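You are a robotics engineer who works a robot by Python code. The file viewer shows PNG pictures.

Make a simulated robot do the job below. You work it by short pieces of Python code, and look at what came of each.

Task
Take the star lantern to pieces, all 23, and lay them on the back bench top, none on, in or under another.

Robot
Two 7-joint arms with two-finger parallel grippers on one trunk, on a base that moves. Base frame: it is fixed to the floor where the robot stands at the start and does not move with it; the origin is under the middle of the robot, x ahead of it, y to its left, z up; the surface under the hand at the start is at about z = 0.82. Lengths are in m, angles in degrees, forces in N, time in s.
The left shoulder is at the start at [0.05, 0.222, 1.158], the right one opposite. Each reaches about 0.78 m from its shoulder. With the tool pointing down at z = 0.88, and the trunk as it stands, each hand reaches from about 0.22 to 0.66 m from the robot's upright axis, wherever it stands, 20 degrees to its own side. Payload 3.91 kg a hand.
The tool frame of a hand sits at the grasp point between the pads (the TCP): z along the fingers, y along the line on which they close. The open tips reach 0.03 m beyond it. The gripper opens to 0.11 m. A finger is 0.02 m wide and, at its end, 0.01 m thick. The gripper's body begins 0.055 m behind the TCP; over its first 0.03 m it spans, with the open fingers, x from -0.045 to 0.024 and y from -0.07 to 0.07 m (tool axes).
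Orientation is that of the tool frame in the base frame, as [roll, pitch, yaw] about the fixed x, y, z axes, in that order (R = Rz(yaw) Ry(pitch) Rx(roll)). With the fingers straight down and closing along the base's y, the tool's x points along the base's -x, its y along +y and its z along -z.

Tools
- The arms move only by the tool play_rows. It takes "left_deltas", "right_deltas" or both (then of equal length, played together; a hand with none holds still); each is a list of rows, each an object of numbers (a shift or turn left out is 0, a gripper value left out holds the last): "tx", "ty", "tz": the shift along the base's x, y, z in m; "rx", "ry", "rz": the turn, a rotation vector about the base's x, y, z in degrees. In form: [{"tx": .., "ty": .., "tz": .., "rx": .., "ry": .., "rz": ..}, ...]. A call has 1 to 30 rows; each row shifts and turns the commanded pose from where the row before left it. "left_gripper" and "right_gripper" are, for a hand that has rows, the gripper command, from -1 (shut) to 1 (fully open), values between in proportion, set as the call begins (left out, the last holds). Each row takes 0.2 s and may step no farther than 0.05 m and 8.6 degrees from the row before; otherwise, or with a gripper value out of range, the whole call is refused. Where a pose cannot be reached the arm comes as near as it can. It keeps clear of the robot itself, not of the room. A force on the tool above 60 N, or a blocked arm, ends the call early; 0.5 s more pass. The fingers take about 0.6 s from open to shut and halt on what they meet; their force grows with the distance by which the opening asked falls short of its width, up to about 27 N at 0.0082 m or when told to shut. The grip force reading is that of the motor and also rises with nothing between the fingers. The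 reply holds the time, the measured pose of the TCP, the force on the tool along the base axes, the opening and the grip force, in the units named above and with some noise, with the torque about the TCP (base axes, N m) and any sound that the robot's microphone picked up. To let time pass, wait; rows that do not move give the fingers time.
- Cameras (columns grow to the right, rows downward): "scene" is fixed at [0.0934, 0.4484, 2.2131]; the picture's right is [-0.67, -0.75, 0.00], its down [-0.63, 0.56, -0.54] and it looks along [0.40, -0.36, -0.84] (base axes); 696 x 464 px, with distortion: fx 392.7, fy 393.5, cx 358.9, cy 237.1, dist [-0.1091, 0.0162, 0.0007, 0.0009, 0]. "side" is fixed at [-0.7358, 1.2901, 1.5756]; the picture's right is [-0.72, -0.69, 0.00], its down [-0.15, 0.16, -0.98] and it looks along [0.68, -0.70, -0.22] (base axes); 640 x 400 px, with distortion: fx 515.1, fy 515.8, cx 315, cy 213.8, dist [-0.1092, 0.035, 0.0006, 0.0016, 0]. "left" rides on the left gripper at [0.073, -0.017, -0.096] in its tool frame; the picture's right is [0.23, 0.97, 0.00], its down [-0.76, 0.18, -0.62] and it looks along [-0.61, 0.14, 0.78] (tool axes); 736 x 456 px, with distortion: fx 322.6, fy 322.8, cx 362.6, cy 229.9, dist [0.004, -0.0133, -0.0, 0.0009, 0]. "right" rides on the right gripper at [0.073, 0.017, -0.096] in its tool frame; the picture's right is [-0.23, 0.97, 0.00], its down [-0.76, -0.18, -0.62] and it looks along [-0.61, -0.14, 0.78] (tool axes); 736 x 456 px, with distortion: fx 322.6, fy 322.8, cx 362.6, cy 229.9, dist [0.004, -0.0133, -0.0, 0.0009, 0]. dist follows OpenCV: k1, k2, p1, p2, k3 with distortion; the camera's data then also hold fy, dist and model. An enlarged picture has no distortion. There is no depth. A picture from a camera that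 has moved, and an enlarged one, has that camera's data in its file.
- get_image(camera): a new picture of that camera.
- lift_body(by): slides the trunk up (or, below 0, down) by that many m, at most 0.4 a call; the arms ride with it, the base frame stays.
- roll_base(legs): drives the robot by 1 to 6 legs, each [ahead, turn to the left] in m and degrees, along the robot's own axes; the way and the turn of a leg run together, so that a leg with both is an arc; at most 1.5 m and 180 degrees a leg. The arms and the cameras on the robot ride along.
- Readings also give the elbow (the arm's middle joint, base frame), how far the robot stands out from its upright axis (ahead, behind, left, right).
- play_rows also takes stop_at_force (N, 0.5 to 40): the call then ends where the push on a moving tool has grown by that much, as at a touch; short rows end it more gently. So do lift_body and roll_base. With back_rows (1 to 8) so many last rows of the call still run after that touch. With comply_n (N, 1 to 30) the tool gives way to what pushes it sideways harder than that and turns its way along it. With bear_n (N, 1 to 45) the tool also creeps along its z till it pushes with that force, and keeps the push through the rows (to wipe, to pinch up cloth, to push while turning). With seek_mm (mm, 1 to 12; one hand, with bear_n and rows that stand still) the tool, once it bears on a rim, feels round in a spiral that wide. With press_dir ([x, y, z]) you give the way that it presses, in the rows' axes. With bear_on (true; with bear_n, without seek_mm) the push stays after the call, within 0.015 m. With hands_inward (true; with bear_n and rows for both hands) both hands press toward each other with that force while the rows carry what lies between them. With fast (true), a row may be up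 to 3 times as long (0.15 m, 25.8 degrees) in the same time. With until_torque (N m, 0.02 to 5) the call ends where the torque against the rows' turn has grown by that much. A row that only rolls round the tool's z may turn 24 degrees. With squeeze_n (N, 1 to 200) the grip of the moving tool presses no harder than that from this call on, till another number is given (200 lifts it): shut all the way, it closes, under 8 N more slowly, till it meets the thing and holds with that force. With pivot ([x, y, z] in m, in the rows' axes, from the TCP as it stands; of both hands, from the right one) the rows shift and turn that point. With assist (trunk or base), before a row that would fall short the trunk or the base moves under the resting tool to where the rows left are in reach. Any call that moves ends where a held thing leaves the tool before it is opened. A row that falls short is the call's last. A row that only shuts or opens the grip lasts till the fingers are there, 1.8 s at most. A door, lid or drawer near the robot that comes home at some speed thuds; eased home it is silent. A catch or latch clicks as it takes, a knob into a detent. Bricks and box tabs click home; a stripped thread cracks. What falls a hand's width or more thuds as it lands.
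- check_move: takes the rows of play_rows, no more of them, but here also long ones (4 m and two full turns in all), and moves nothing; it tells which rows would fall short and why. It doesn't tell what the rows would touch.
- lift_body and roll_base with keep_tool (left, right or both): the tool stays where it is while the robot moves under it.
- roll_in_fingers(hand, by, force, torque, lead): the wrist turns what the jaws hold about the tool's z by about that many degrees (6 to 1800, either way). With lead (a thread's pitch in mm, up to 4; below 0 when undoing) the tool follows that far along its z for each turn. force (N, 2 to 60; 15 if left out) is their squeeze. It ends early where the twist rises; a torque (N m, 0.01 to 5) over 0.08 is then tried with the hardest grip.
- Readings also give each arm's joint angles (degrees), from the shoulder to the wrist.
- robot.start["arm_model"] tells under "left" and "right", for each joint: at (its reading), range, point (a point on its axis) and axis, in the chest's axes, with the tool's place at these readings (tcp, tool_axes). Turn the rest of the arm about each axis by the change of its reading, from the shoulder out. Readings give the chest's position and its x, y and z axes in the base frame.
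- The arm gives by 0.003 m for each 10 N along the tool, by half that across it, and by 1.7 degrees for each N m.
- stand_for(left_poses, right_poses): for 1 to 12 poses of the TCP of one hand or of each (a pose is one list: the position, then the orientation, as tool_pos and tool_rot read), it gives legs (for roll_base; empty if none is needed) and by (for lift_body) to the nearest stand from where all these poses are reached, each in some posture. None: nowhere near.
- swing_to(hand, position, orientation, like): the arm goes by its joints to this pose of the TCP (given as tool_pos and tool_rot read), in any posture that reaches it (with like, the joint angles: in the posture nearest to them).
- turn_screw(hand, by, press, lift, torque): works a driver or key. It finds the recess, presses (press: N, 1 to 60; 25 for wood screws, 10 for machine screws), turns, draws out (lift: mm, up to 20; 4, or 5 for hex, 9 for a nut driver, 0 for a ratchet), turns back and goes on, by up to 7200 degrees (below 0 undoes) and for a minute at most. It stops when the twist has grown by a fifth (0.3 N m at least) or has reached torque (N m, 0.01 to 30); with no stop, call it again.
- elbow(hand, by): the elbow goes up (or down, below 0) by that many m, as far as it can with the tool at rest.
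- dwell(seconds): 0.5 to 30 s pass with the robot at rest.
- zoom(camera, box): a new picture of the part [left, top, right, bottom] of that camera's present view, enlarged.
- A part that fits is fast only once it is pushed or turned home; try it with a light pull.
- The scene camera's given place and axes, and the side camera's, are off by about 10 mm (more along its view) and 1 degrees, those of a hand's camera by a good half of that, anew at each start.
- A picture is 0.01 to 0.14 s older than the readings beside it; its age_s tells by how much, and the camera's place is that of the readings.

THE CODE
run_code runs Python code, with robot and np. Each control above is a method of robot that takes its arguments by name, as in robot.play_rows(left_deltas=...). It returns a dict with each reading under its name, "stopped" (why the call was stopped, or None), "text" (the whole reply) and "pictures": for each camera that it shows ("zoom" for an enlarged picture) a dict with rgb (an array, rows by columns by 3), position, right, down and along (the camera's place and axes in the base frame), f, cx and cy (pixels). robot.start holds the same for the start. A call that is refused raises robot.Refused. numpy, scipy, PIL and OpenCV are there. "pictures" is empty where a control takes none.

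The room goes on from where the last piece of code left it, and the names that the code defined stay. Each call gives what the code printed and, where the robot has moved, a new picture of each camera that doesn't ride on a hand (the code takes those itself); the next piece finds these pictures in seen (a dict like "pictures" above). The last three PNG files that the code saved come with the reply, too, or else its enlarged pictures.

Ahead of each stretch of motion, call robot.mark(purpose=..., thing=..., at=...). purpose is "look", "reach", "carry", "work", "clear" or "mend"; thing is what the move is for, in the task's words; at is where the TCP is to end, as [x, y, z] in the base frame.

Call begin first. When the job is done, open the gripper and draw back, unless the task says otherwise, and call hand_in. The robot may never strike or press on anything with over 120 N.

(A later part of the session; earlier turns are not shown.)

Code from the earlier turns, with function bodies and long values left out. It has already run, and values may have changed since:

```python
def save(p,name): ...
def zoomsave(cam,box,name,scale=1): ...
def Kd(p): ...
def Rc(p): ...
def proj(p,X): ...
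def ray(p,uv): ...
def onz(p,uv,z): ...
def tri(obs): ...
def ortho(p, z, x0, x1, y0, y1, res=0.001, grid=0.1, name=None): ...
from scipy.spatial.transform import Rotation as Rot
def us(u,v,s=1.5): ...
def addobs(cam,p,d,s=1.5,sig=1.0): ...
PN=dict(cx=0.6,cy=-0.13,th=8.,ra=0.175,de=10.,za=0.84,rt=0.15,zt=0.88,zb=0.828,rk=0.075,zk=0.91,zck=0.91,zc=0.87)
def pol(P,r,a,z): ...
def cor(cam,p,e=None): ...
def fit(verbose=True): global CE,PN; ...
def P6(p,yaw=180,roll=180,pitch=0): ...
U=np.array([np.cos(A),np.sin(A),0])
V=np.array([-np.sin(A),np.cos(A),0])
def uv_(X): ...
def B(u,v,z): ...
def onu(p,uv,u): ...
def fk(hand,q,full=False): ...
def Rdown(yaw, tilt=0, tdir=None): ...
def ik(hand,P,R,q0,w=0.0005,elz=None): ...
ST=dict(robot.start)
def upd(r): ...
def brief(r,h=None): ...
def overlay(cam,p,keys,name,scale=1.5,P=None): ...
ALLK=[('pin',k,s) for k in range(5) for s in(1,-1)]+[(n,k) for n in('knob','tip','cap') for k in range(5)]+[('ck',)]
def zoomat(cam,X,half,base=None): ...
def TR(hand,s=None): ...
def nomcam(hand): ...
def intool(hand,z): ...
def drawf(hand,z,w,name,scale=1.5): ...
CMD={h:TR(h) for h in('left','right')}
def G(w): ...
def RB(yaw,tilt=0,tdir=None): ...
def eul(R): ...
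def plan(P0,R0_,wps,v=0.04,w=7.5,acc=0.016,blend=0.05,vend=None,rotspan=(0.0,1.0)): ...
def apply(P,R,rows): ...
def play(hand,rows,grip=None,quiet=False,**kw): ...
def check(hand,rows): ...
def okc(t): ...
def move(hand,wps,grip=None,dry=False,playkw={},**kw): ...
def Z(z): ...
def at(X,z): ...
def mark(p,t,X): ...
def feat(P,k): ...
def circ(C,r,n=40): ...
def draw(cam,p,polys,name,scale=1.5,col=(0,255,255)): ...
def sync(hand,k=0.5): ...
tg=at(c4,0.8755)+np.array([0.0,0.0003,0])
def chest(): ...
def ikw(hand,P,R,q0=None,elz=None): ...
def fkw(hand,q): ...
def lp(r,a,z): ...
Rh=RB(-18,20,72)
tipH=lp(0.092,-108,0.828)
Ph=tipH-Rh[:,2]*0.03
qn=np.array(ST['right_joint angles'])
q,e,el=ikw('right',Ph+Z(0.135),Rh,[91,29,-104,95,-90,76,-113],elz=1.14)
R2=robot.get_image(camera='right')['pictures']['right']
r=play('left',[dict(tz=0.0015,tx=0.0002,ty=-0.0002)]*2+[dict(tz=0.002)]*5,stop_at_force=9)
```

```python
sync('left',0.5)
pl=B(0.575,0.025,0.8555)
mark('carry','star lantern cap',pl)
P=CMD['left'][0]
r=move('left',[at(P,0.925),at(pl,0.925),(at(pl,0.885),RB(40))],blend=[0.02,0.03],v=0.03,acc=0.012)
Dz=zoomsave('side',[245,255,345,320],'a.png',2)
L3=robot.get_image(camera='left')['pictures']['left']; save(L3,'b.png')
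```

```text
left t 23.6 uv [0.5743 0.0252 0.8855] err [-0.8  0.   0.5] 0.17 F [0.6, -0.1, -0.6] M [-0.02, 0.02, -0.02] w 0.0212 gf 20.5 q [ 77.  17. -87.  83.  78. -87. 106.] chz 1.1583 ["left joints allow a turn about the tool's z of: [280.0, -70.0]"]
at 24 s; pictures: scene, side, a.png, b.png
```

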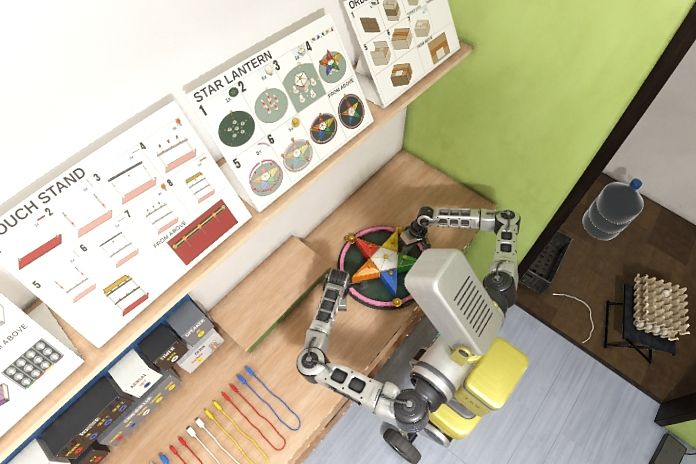

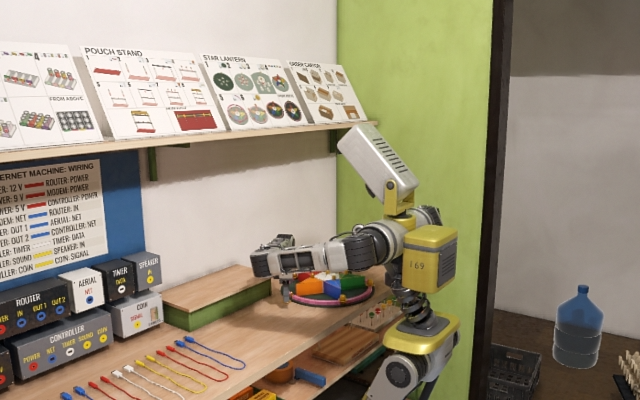

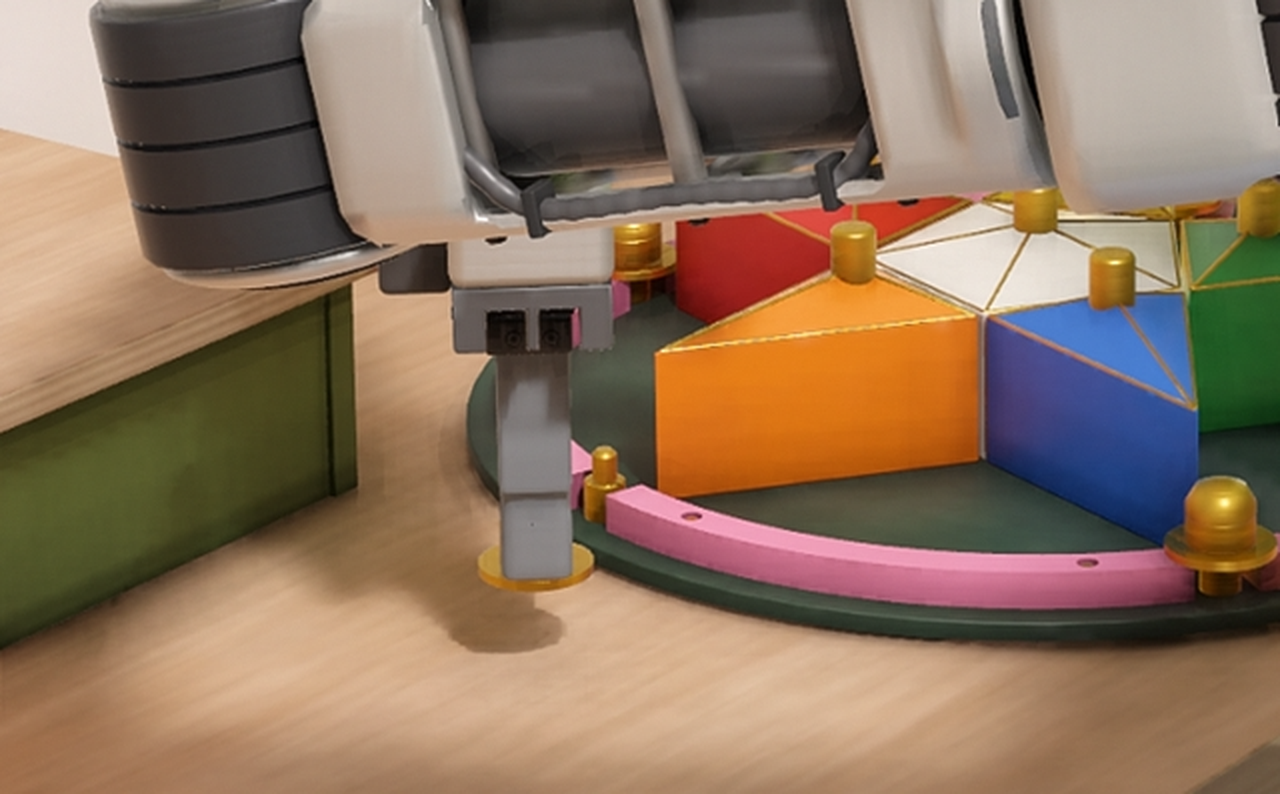

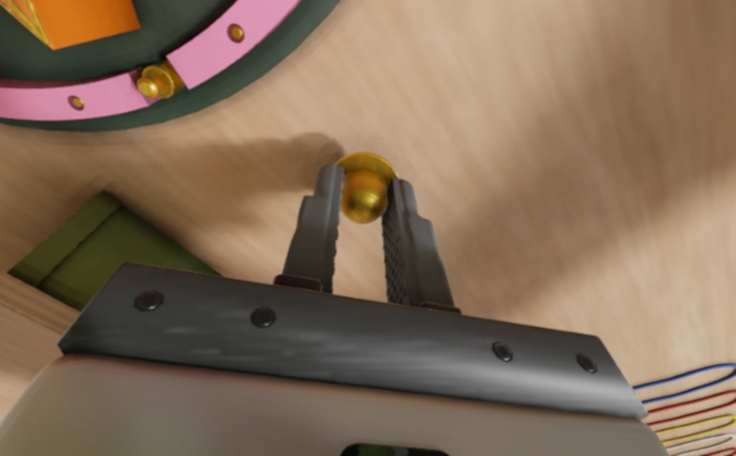

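```python
def setdown(hand,zexp,over=0.002,f=2.5):
    P,R=CMD[hand]; d=P[2]-(zexp-over); rows=[]
    while d>1e-5:
        s=min(d,0.005 if d>0.009 else 0.0025); rows.append(dict(tz=-s)); d-=s
    return play(hand,rows,stop_at_force=f)
def release(hand,w,n=2): return play(hand,[{}]*n,grip=G(w))
r=setdown('left',0.8548)
mark('clear','star lantern cap',at(pl,0.92))
r=release('left',0.044,1)
c3=feat(PN,('cap',3))
mark('reach','star lantern cap',at(c3,0.8755))
P=CMD['left'][0]
r=move('left',[at(P,0.935),at(c3,0.94),(at(c3,0.917),RB(-10))],blend=[0.035,0.03],rotspan=dict(a=0.03,b=0.005))
def lookz(hand,X,half=75):
    p=robot.get_image(camera=hand)['pictures'][hand]; return p,zoomat(hand,X,half,p)
def cappolys(k):
    c=feat(PN,('cap',k)); return [circ(at(c,0.843),0.0172),circ(at(c,0.854),0.011)]+[circ(feat(PN,('pin',k,s)),0.003) for s in(1,-1)]+[feat(PN,('tip',k))[None]]
L3,Lq=lookz('left',at(c3,0.85)); draw('left',Lq,cappolys(3),'a.png')
Dz=zoomsave('side',[245,255,375,320],'b.png',2)
```

```text
STOPPED: stopped in row 8 (left hand): the force on the tool changed by as much as was asked; the commanded pose now lies on the row's line, as far along as the tool got
left t 25.9 uv [0.574  0.0271 0.8557] err [0. 0. 0.] 0.0 F [0.5, -0.5, -0.2] M [0.01, 0.02, 0.0] w 0.0212 gf 20.6 q [ 74.  17. -88.  81.  75. -84. 105.] chz 1.1583 ["left joints allow a turn about the tool's z of: [280.0, -70.0]", "stopped in row 8 (left hand): the force on the tool changed by as much as was asked; the commanded pose now lies on the row's line, as far along as the tool got"]
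left t 26.7 uv [0.5743 0.0257 0.8547] err [ 0.5 -1.3 -1. ] 0.22 F [-0.4, -0.5, 0.9] M [-0.02, 0.0, 0.0] w 0.0444 gf 0.1 q [ 74.  17. -88.  81.  75. -84. 106.] chz 1.1583 ["left joints allow a turn about the tool's z of: [280.0, -70.0]"]
left t 29.5 uv [ 0.4267 -0.1286  0.9137] err [-0.1 -2.4 -3.3] 0.17 F [-0.3, -0.6, 0.8] M [0.0, -0.01, -0.02] w 0.0444 gf 0.0 q [ 78.  -6. -90.  91.  79. -92.  87.] chz 1.16 ["left joints allow a turn about the tool's z of: [260.0, -90.0]"]
at 29 s; pictures: scene, side, a.png, b.png
```

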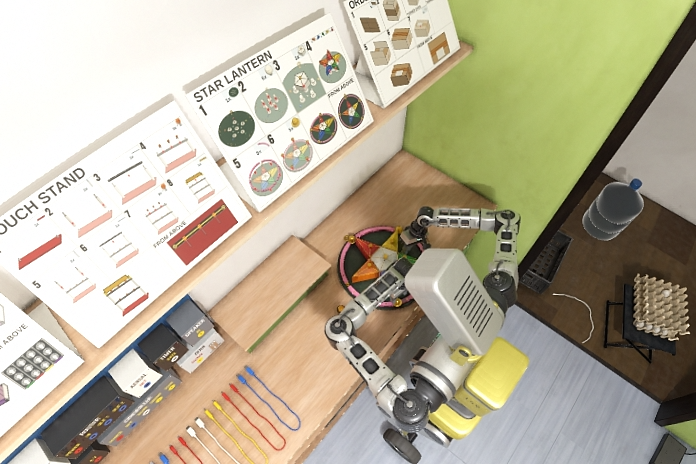

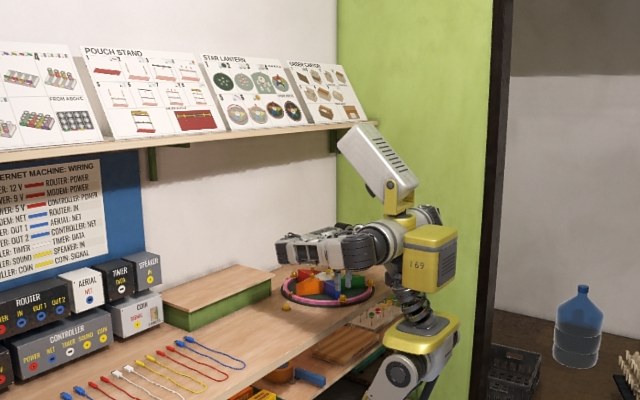

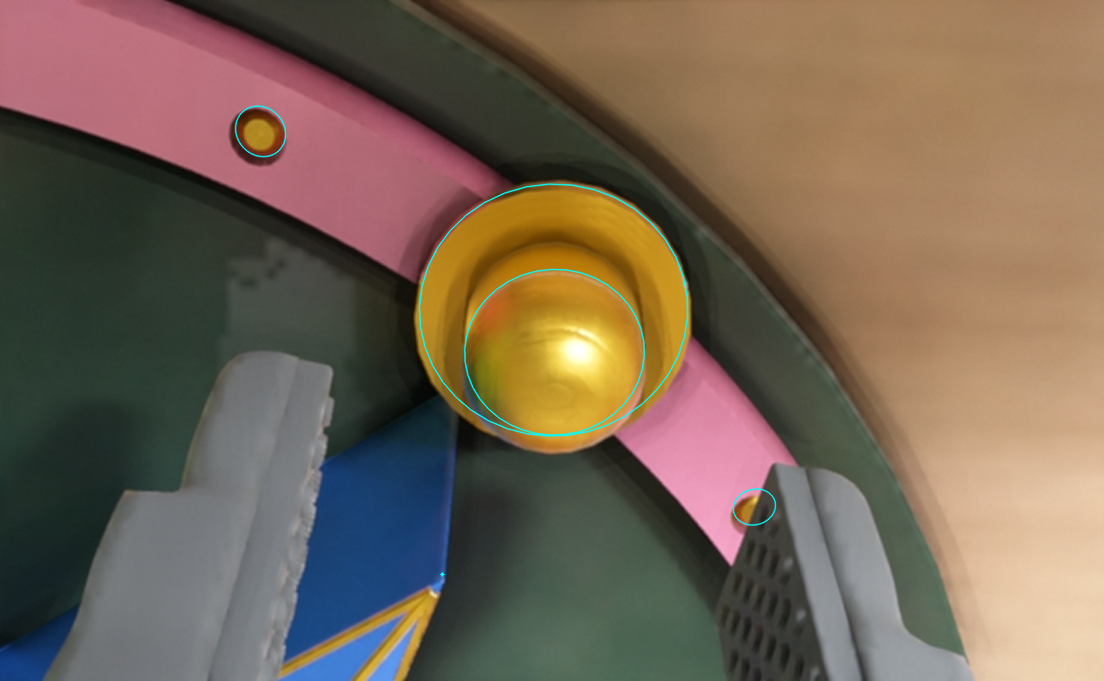

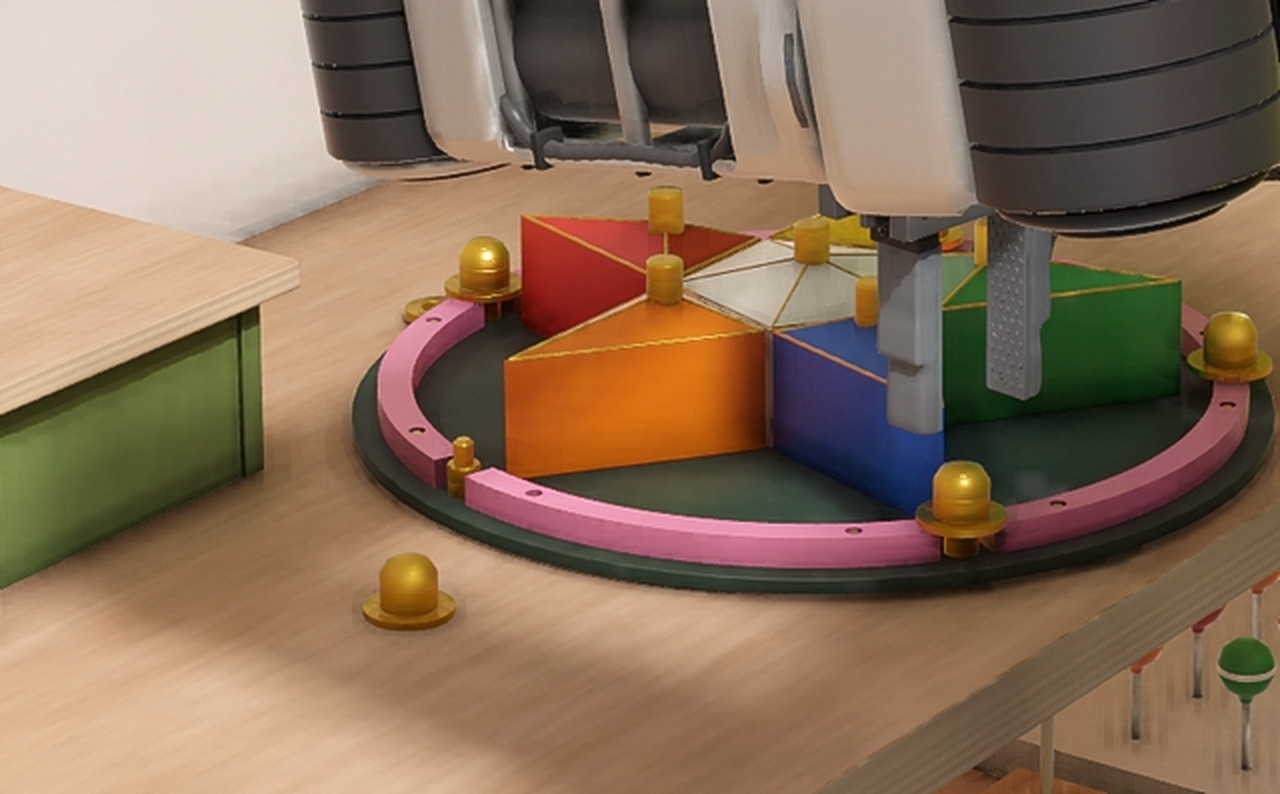

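```python
def campose(hand,p):
    n=nomcam(hand); R=Rc(p).T@Rc(n); return np.array(p['position'])-R@n['position'],R
def resync(hand,p,k=0.75):
    P,R=campose(hand,p); Pm,Rm=TR(hand)
    print('resync: cam-CMD',np.round((P-CMD[hand][0])*1000,1),'read-CMD',np.round((Pm-CMD[hand][0])*1000,1))
    CMD[hand]=(k*P+(1-k)*Pm,Rot.from_rotvec(0.5*Rot.from_matrix(R@Rm.T).as_rotvec()).as_matrix()@Rm)
def pull(hand,d=0.014,f=16,step=0.0028):
    n=int(round(d/step)); r=play(hand,[dict(tz=step)]*n,stop_at_force=f); return r
def other(h): return 'left' if h=='right' else 'right'
def holdinfo(h): print('   holder',h,ST[h+'_force'],uv_(ST[h+'_tool_pos']))
resync('left',L3)
tg=at(c3,0.8755)+np.array([0.0002,-0.0002,0])
r=move('left',[(tg,RB(-10))],v=0.02,acc=0.01)
r=play('left',[{}],grip=-1,squeeze_n=22)
mark('work','star lantern cap',tg+Z(0.014))
r=pull('left'); holdinfo('right')
assert not r['stopped'] and r.get('heard')=='pop'
pl=B(0.42,0.005,0.8555)
mark('carry','star lantern cap',pl)
P=CMD['left'][0]
r=move('left',[at(P,0.92),at(pl,0.92),(at(pl,0.866),RB(-10))],blend=[0.02,0.035],v=0.035,acc=0.013)
r=setdown('left',0.855)
```

```text
resync: cam-CMD [ 1.5 -2.2 -1.6] read-CMD [-0.1 -2.4 -3.3]
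left t 30.7 uv [ 0.4271 -0.1249  0.8755] err [-0.5  1.5  0. ] 0.22 F [0.1, -0.7, 0.1] M [0.0, 0.0, 0.01] w 0.0444 gf 0.1 q [ 75.  -5. -94.  90.  76. -87.  87.] chz 1.1601 ["left joints allow a turn about the tool's z of: [260.0, -100.0]"]
left t 31.8 uv [ 0.4266 -0.1259  0.8756] err [-0.8  0.4  0.1] 0.36 F [0.1, -2.7, -1.2] M [-0.01, 0.0, -0.04] w 0.021 gf 20.7 q [ 76.  -6. -94.  90.  75. -87.  87.] chz 1.1601 ["left joints allow a turn about the tool's z of: [260.0, -100.0]"]
left t 33.2 uv [ 0.4268 -0.125   0.8895] err [-0.7  1.4 -0. ] 0.32 F [-0.4, -0.8, 1.0] M [0.03, -0.03, -0.03] w 0.0211 gf 20.5 q [ 77.  -6. -93.  91.  77. -89.  87.] chz 1.1601 ["left joints allow a turn about the tool's z of: [260.0, -100.0]", 'heard: pop']
   holder right [-7.2, -4.0, 27.6] [ 0.536 -0.325  0.859]
left t 35.4 uv [0.4203 0.0064 0.8672] err [0.1 1.4 1.2] 0.32 F [-1.0, 0.1, 0.3] M [-0.04, 0.01, 0.0] w 0.0211 gf 20.7 q [ 75.  20. -95. 115.  72. -87.  87.] chz 1.1552 ["left joints allow a turn about the tool's z of: [260.0, -100.0]"]
STOPPED: stopped in row 5 (left hand): the force on the tool changed by as much as was asked; the commanded pose now lies on the row's line, as far along as the tool got
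left t 37.0 uv [0.4196 0.0067 0.8556] err [0. 0. 0.] 0.0 F [0.2, 0.2, 0.9] M [0.02, -0.01, 0.01] w 0.0211 gf 20.2 q [ 73.  20. -96. 114.  71. -86.  86.] chz 1.1552 ["left joints allow a turn about the tool's z of: [260.0, -100.0]", "stopped in row 5 (left hand): the force on the tool changed by as much as was asked; the commanded pose now lies on the row's line, as far along as the tool got"]
at 37 s; pictures: scene, side
```

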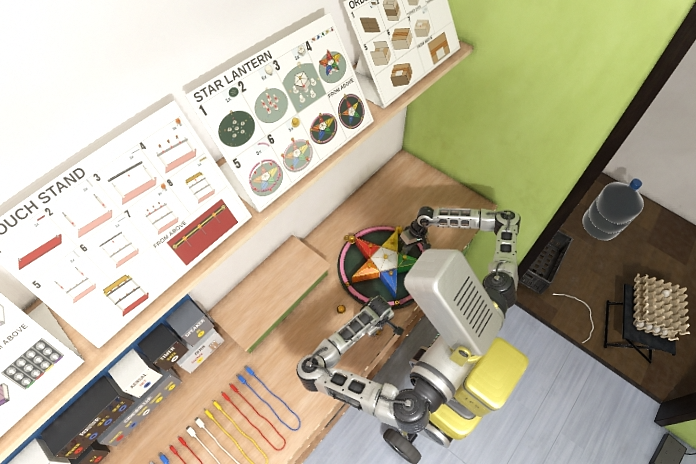

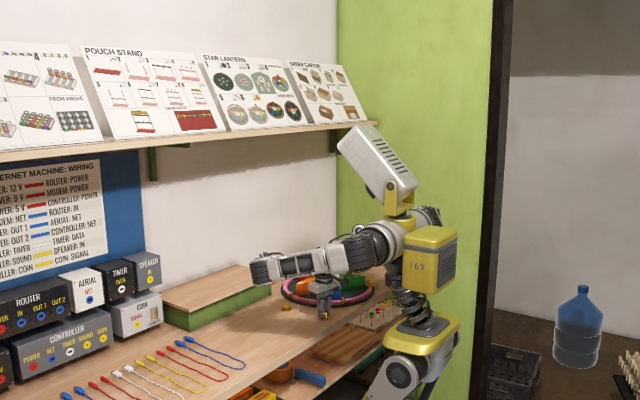

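```python
def play(hand,rows,grip=None,quiet=False,**kw):
    a={hand+'_deltas':rows}
    if grip is not None: a[hand+'_gripper']=grip
    r=upd(robot.play_rows(**a,**kw))
    P,R=TR(hand); F=np.array(r[hand+'_force'])
    if r['stopped']:
        # keep the commanded line, take only the progress along it from the reading
        Ps=[CMD[hand]]
        for rw in rows:
            for j in range(10): Ps.append(apply(*Ps[-1],[{k:v/10 for k,v in rw.items()}]))
        CMD[hand]=min(Ps,key=lambda x:np.linalg.norm(x[0]-P)+0.1*Rot.from_matrix(x[1]@R.T).magnitude())
        if 'as much as was asked' not in r['stopped']: CMD[hand]=(P,R)
    else: CMD[hand]=apply(*CMD[hand],rows)
    e=P-CMD[hand][0]; er=np.degrees(Rot.from_matrix(R@CMD[hand][1].T).magnitude())
    if np.linalg.norm(F)<2.2 and 'bear_n' not in kw and np.linalg.norm(e)<0.005: sync(hand,0.25)
    extra=[l[:110] for l in r['text'].split('\n') if not l.startswith(('left_','right_','clock','trunk travel','robot x','stands out','chest','stops so far','left joints','right joints'))]
    if not quiet: print(hand,'t',r['clock'],'uv',np.round([P@U,P@V,P[2]],4),'err',np.round(e*1000,1),round(er,2),'F',r[hand+'_force'],'w',r[hand+'_grip_width'],'gf',r[hand+'_gripper_force'],'q',np.round(r[hand+'_joint angles']),'chz',r['chest position'][2],extra)
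    return r
CMD['left']=(at(pl,0.8555)+np.array([-0.0003,0.0013,0]),RB(-10))
mark('clear','star lantern cap',at(pl,0.91))
r=release('left',0.038,1)
a3=lp(PN['ra'],108,0.8605)
mark('reach','star lantern arc',a3)
P=CMD['left'][0]
r=move('left',[at(P,0.925),at(a3,0.93),(at(a3,0.90),RB(18))],blend=[0.035,0.03],rotspan=dict(a=0.025,b=0.005))
def arcpolys(mid):
    return [np.array([lp(rr,mid+a,0.840) for a in np.linspace(-33,33,30)]) for rr in(PN['ra']-0.007,PN['ra']+0.007)]+[circ(lp(PN['ra'],mid+s*22,0.84),0.003) for s in(1,-1)]
L4,Lq=lookz('left',at(a3,0.84),130); draw('left',Lq,arcpolys(108)+[np.array([at(a3,0.84),at(a3,0.87)])],'a.png')
print(campose('left',L4)[0]-CMD['left'][0])
```

```text
left t 37.5 uv [0.4195 0.0058 0.856 ] err [-0.3 -0.6  0.5] 0.51 F [-0.2, 0.3, 0.0] w 0.0378 gf 0.0 q [ 73.  20. -96. 114.  70. -86.  86.] chz 1.1552 []
left t 39.5 uv [ 0.514  -0.064   0.8987] err [ 1.  -0.2 -1.3] 0.32 F [-0.3, -0.4, -1.1] w 0.0378 gf 0.0 q [ 78.   5. -88.  86.  78. -90.  99.] chz 1.1557 []
[ 0.00102313  0.00033266 -0.00069327]
at 39 s; pictures: scene, side, a.png
```

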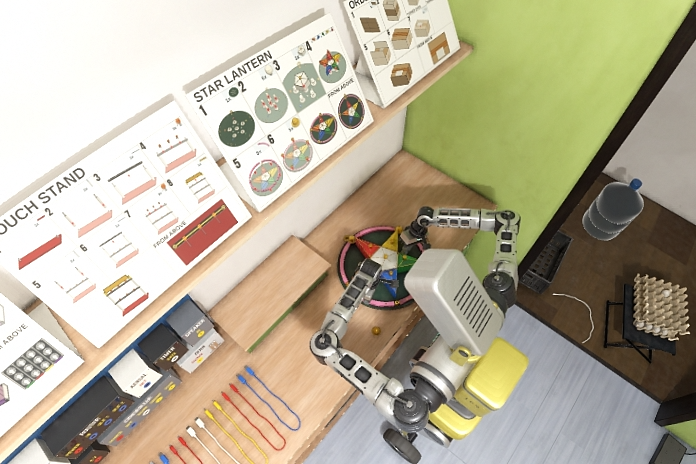

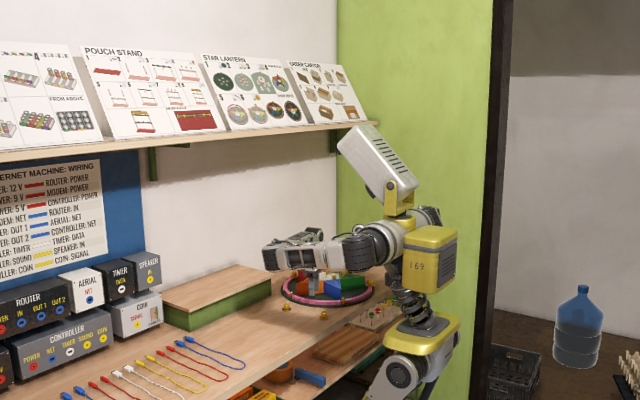

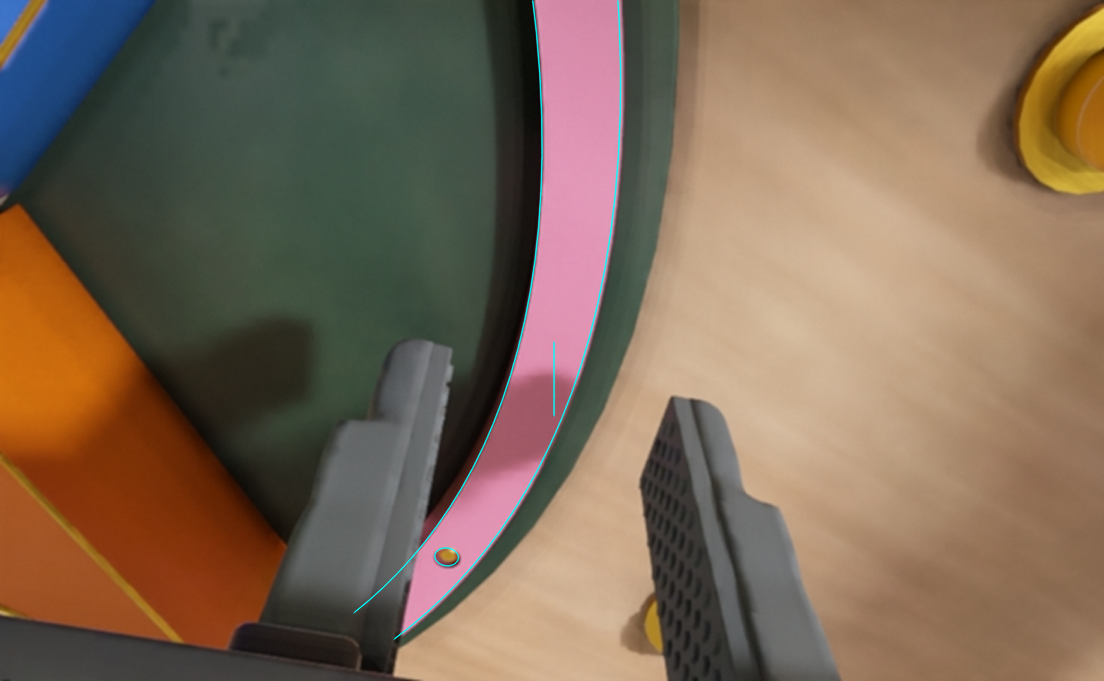

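```python
def nudge(hand,p,k=0.4):
    P,R=campose(hand,p); CMD[hand]=(CMD[hand][0]+k*(P-CMD[hand][0]),CMD[hand][1])
nudge('left',L4)
r=move('left',[(a3,RB(18))],v=0.02,acc=0.01)
r=play('left',[{}],grip=-1,squeeze_n=200)
mark('work','star lantern arc',a3+Z(0.014))
r=pull('left',f=15); holdinfo('right')
Dz=zoomsave('side',[265,255,375,320],'b.png',2)
```

```text
left t 40.5 uv [ 0.5129 -0.063   0.8601] err [-0.3  0.6 -0.4] 0.36 F [0.3, 0.0, 0.2] w 0.0378 gf 0.0 q [ 74.   5. -91.  84.  74. -86.  98.] chz 1.1557 []
left t 41.1 uv [ 0.5149 -0.063   0.8602] err [ 1.8  0.7 -0.2] 0.31 F [0.1, -0.3, 0.3] w 0.0139 gf 26.6 q [ 74.   5. -91.  83.  74. -86.  98.] chz 1.1557 []
left t 42.5 uv [ 0.5146 -0.063   0.8738] err [ 1.   0.5 -0.6] 0.21 F [-0.5, -0.7, -0.8] w 0.0139 gf 26.6 q [ 75.   5. -90.  84.  75. -88.  98.] chz 1.1557 []
   holder right [-7.1, -3.7, 27.0] [ 0.536 -0.325  0.859]
at 43 s; pictures: scene, side, b.png
```

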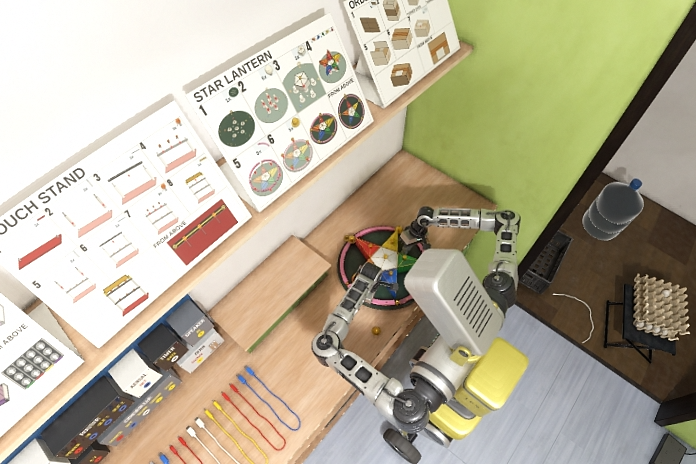

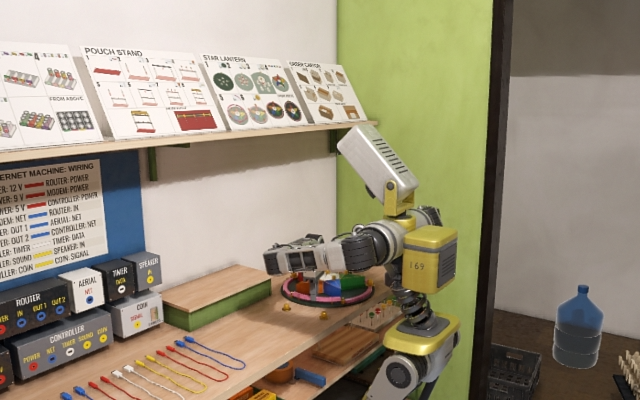

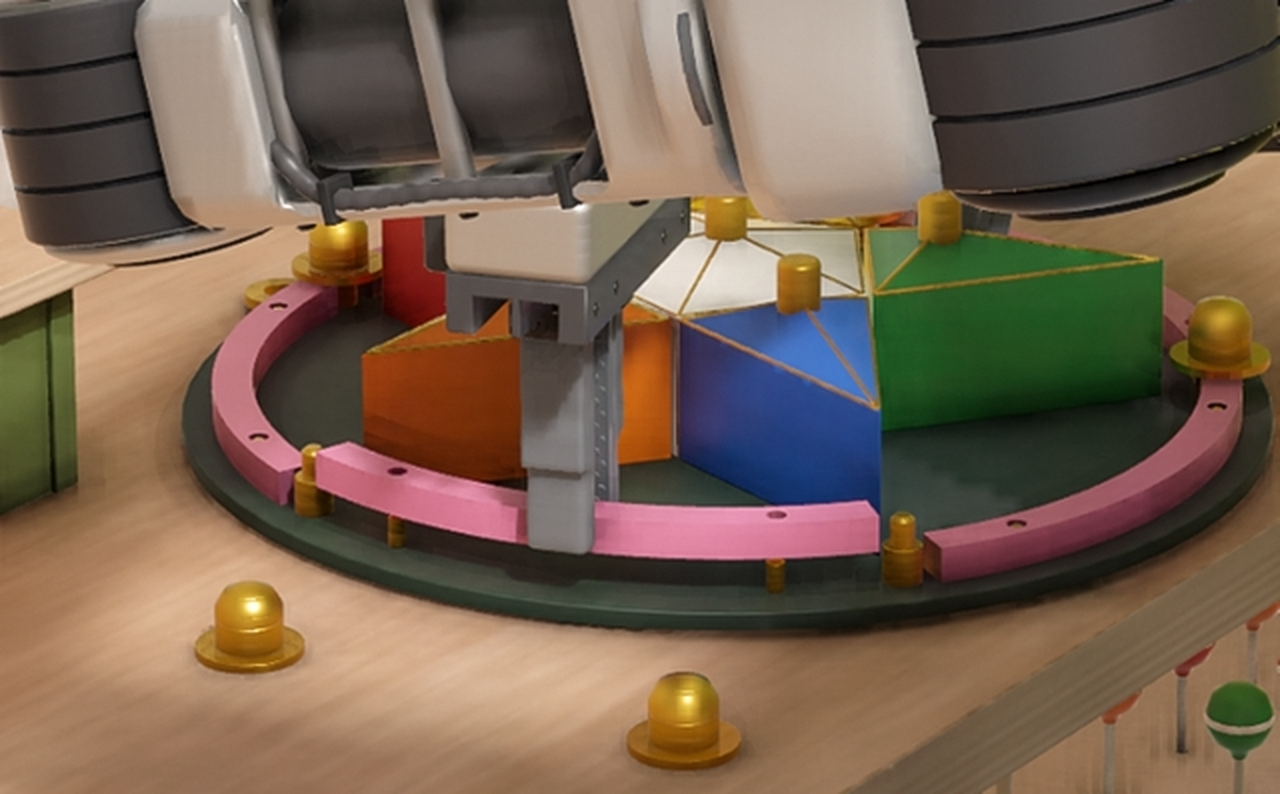

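```python
pl=B(0.50,0.115,0.8525)
mark('carry','star lantern arc',pl)
P=CMD['left'][0]
r=move('left',[at(P,0.912),at(pl,0.912),(at(pl,0.863),RB(0))],blend=[0.015,0.03],v=0.035,acc=0.013,rotspan=dict(a=0.03,b=0.02))
r=setdown('left',0.8525)
mark('clear','star lantern arc',at(pl,0.91))
r=release('left',0.036,1)
def knobpose(X,R,zc=0.896,d=0.0235): return at(X,zc)-R[:,2]*d
Rk=RB(-35,18); k4=knobpose(feat(PN,('knob',4)),Rk)
mark('reach','star lantern orange point',k4)
P=CMD['left'][0]
r=move('left',[at(P,0.965),at(k4,0.985),(k4+Z(0.035),Rk)],blend=[0.07,0.04],rotspan=dict(a=0.025,b=0.005))
def knobpolys(X): return [circ(at(X,0.9033),0.007),circ(at(X,0.887),0.007)]
L5,Lq=lookz('left',feat(PN,('knob',4)),90); draw('left',Lq,knobpolys(feat(PN,('knob',4))),'a.png')
print(campose('left',L5)[0]-CMD['left'][0]); holdinfo('right')
```

```text
left t 45.7 uv [0.4975 0.1146 0.8631] err [-2.4 -0.7  0.1] 0.1 F [-0.5, 0.9, -0.3] w 0.0139 gf 27.2 q [ 74.  39. -91. 110.  74. -84.  73.] chz 1.1563 []
left t 46.9 uv [0.4991 0.1145 0.8523] err [-0.2 -0.5  1.8] 0.1 F [-0.3, -0.5, 1.1] w 0.0139 gf 27.1 q [ 72.  38. -91. 109.  73. -83.  72.] chz 1.1563 []
left t 47.5 uv [0.499  0.1132 0.8514] err [-0.  -1.6  0.4] 0.11 F [0.0, -1.0, 0.2] w 0.0357 gf 0.0 q [ 72.  38. -91. 109.  73. -83.  72.] chz 1.1563 []
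left t 51.3 uv [ 0.5837 -0.1517  0.9556] err [0.3 0.9 2.3] 0.28 F [-0.2, -1.2, 1.1] w 0.0357 gf 0.2 q [ 85.  -6. -88.  70.  73. -78.  43.] chz 1.1529 []
[-0.00050343  0.00069013  0.00147488]
   holder right [-6.9, -3.8, 25.6] [ 0.536 -0.325  0.859]
at 51 s; pictures: scene, side, a.png
```

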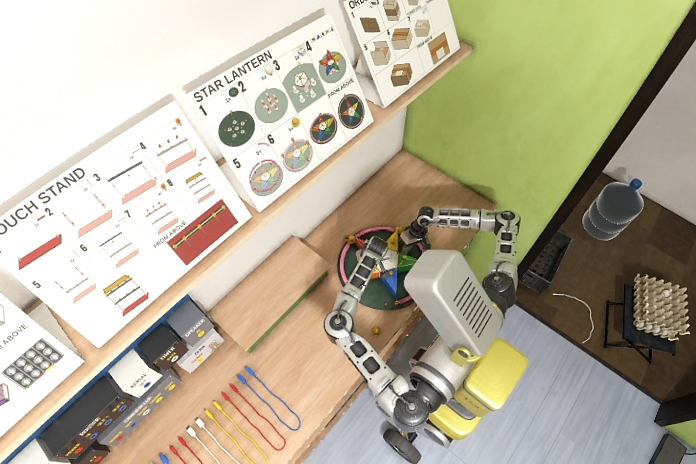

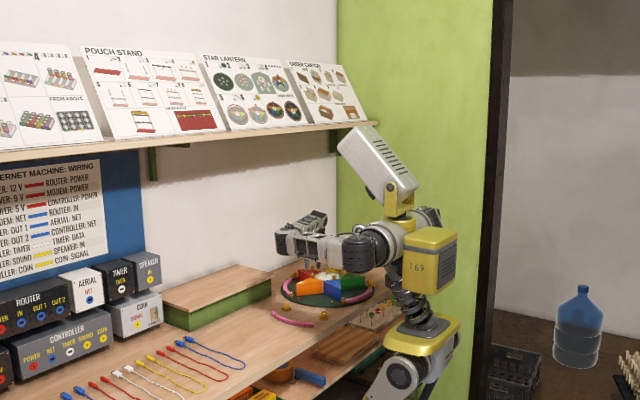

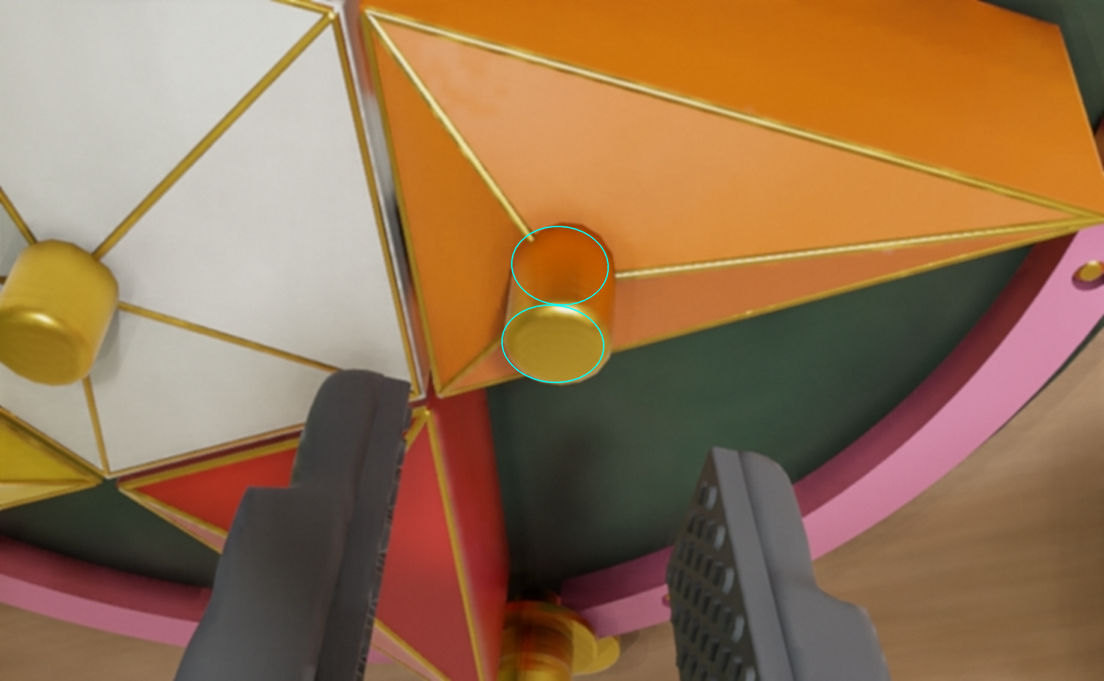

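```python
nudge('left',L5)
k4b=k4+0.0005*Rk[:,1]
r=move('left',[(k4b,Rk)],v=0.02,acc=0.01)
r=play('left',[{}],grip=-1,squeeze_n=200)
mark('work','star lantern orange point',k4+Z(0.06))
r=pull('left',f=17); holdinfo('right')
Dz=zoomsave('side',[265,255,375,320],'b.png',2)
```

```text
left t 52.5 uv [ 0.5843 -0.1509  0.9178] err [ 0.5  1.4 -0.5] 0.28 F [-1.0, 0.6, 0.5] w 0.0357 gf 0.1 q [ 82.  -7. -91.  68.  70. -74.  43.] chz 1.1543 []
left t 53.0 uv [ 0.5838 -0.1505  0.9192] err [-0.1  1.3  1. ] 0.16 F [-0.8, -0.7, 0.6] w 0.0134 gf 26.9 q [ 82.  -7. -90.  69.  70. -74.  43.] chz 1.1543 ['heard: pop']
left t 54.4 uv [ 0.5841 -0.1526  0.9313] err [ 0.5 -1.  -1.2] 0.16 F [-0.1, 0.0, -0.2] w 0.0134 gf 27.5 q [ 83.  -7. -90.  69.  71. -76.  43.] chz 1.1543 []
   holder right [-6.3, -2.9, 26.8] [ 0.536 -0.325  0.859]
at 54 s; pictures: scene, side, b.png
```

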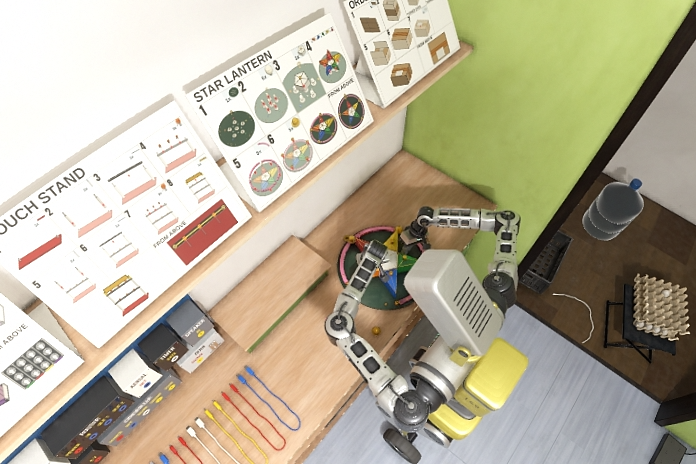

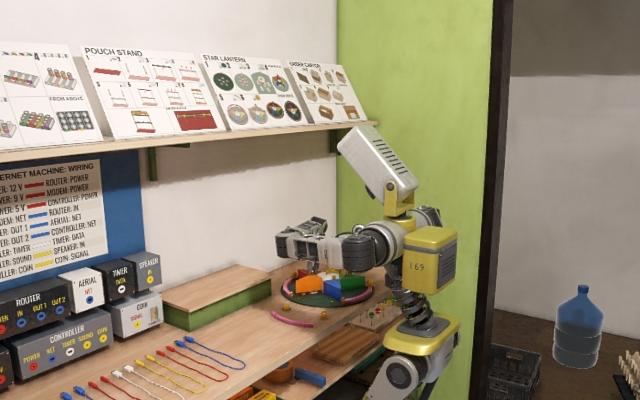

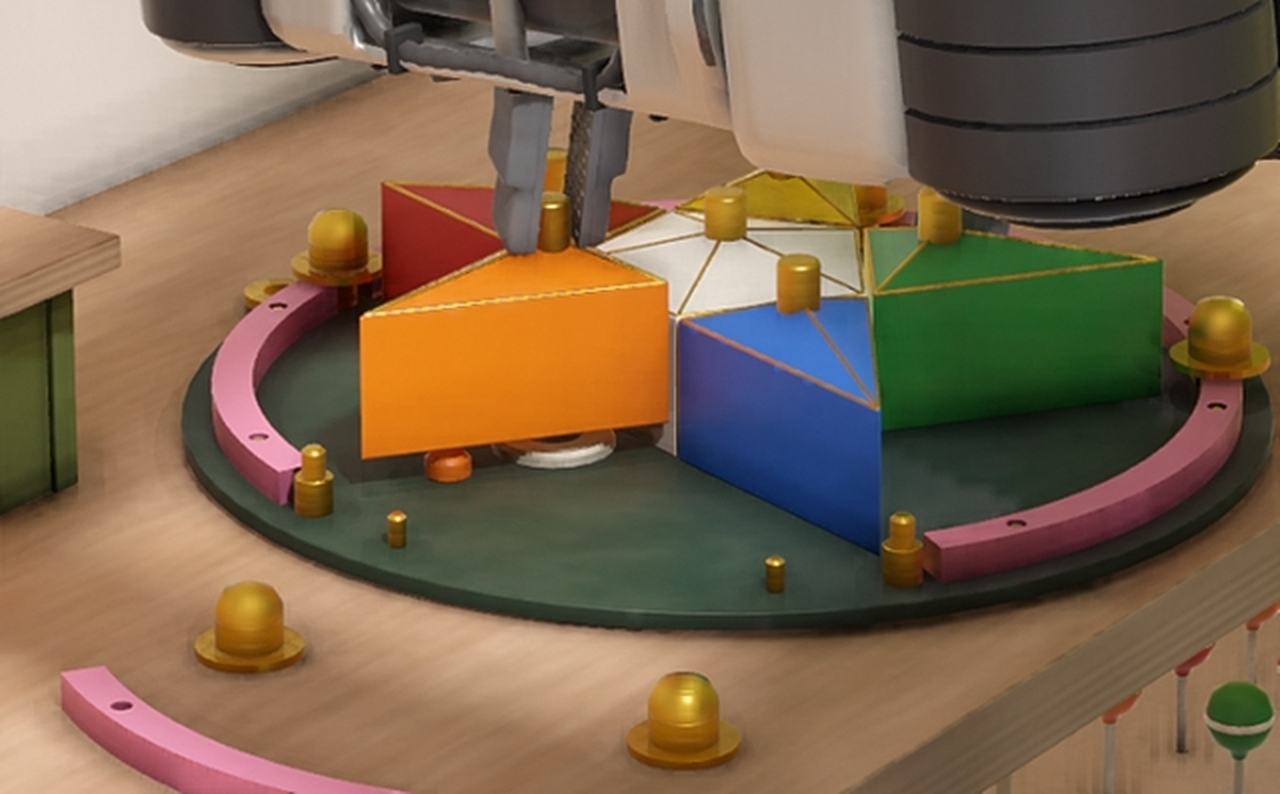

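```python
off=k4b-at(feat(PN,('knob',4)),0.896)
pl=B(0.575,0.205,0.888)+off
mark('carry','star lantern orange point',pl)
P=CMD['left'][0]
r=move('left',[at(P,k4[2]+0.085),at(pl,k4[2]+0.07),(pl+Z(0.011),Rk)],blend=[0.027,0.05],v=0.04,acc=0.011)
r=setdown('left',pl[2]-0.001)
Dz=zoomsave('side',[275,265,335,305],'a.png',2)
Sz=zoomsave('scene',[335,240,400,295],'b.png',1.5)
```

```text
left t 57.9 uv [0.5684 0.2091 0.919 ] err [-0.8 -0.6 -2.3] 0.19 F [-0.6, 0.4, -0.2] w 0.0134 gf 27.3 q [ 75.  59. -83. 110.  75. -70.  18.] chz 1.1593 []
left t 59.4 uv [0.5684 0.2083 0.9096] err [-0.5 -1.3  0.1] 0.33 F [-0.8, 0.6, 0.5] w 0.0134 gf 26.9 q [ 74.  59. -83. 110.  74. -69.  18.] chz 1.1593 ['stopped in row 5 (left hand): the force on the tool changed by as much as was asked; the commanded pose now li']
at 59 s; pictures: scene, side, a.png, b.png
```

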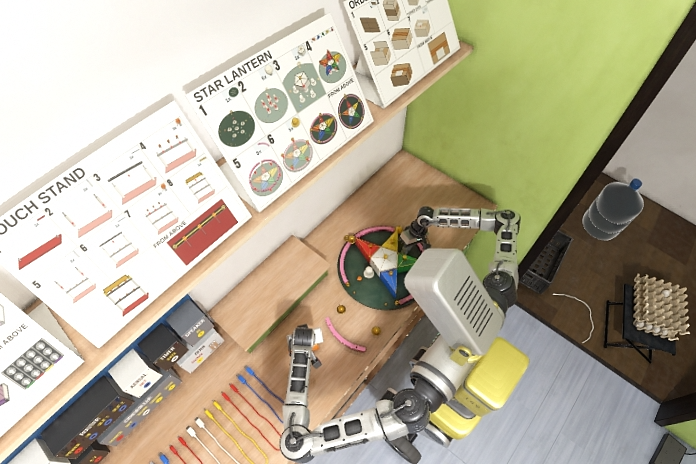

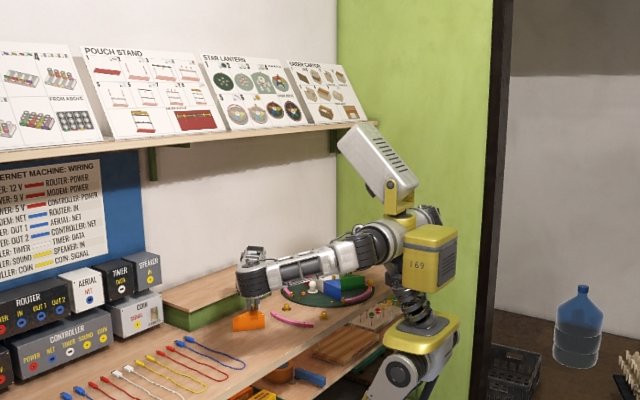

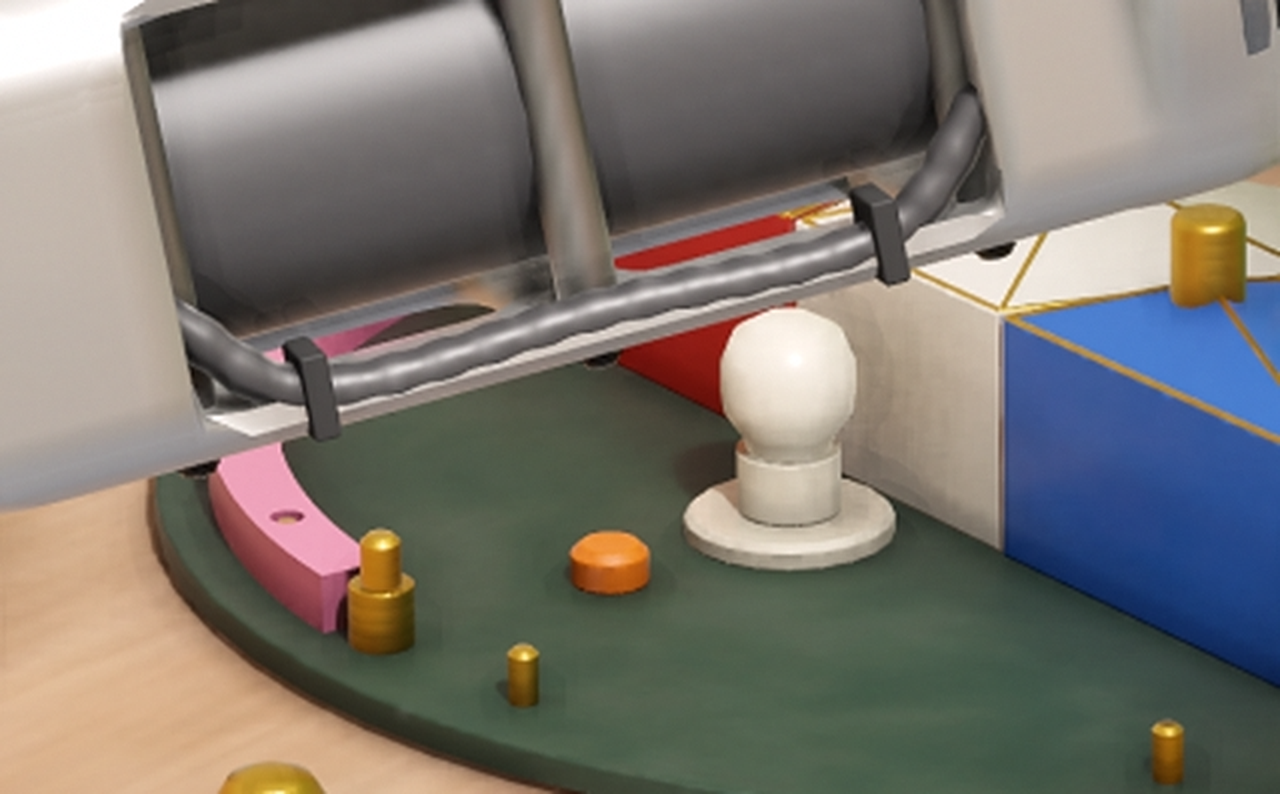

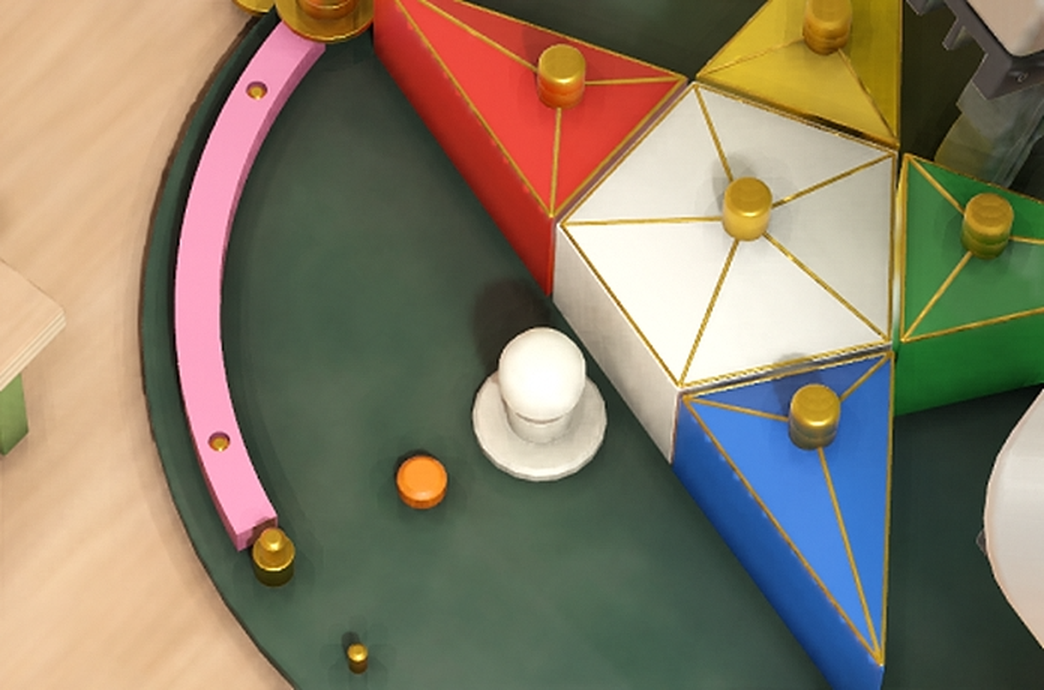

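```python
X,res=tri([(cor('side',Dz),us(789,375,2)),(cor('scene',Sz),us(542,372))]); print('bulb',X,res,np.linalg.norm((X-pol(PN,0,0,0))[:2]),feat(PN,('knob',4)))
print('dia',136/2/Dz['f']*((X-cor('side',Dz)['position'])@Dz['along']))
draw('side',Dz,[circ(at(X,0.828),0.02),circ(at(X,0.845),0.01),circ(at(X,0.86),0.013),circ(at(X,0.873),0.003)],'b.png',2)
mark('clear','star lantern orange point',CMD['left'][0]+Z(0.04))
r=release('left',0.036,1)
Rk=RB(-40,22); k3=knobpose(feat(PN,('knob',3)),Rk)+0.0004*Rk[:,1]
mark('reach','star lantern blue point',k3)
P=CMD['left'][0]
r=move('left',[at(P,0.985),at(k3,0.985),(k3+Z(0.035),Rk)],blend=[0.05,0.04],rotspan=dict(a=0.025,b=0.005),v=0.045)
L5,Lq=lookz('left',feat(PN,('knob',3)),90); draw('left',Lq,knobpolys(feat(PN,('knob',3))),'a.png')
print(campose('left',L5)[0]-CMD['left'][0]); holdinfo('right')
```

```text
bulb [ 0.60627558 -0.0712077   0.86026453] [array([ 0.1, -0. ]), array([-0.1, -0. ])] 0.07404486397773657 [ 0.60553727 -0.07108918  0.90295731]
dia 0.02716233940047691
left t 59.9 uv [0.5689 0.2082 0.9096] err [ 0.1 -1.   0.1] 0.09 F [-0.1, -0.1, -0.4] w 0.0354 gf 0.0 q [ 74.  58. -83. 110.  74. -69.  18.] chz 1.1593 []
left t 63.1 uv [ 0.5    -0.1782  0.9564] err [ 0.1 -0.5  3.6] 0.26 F [0.0, 0.2, -0.1] w 0.0354 gf 0.1 q [ 82.  -7. -87.  87.  64. -81.  55.] chz 1.1592 []
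[ 0.00147196 -0.00094567  0.00219572]
   holder right [-6.6, -3.5, 26.0] [ 0.536 -0.325  0.859]
at 63 s; pictures: scene, side, b.png, a.png
```

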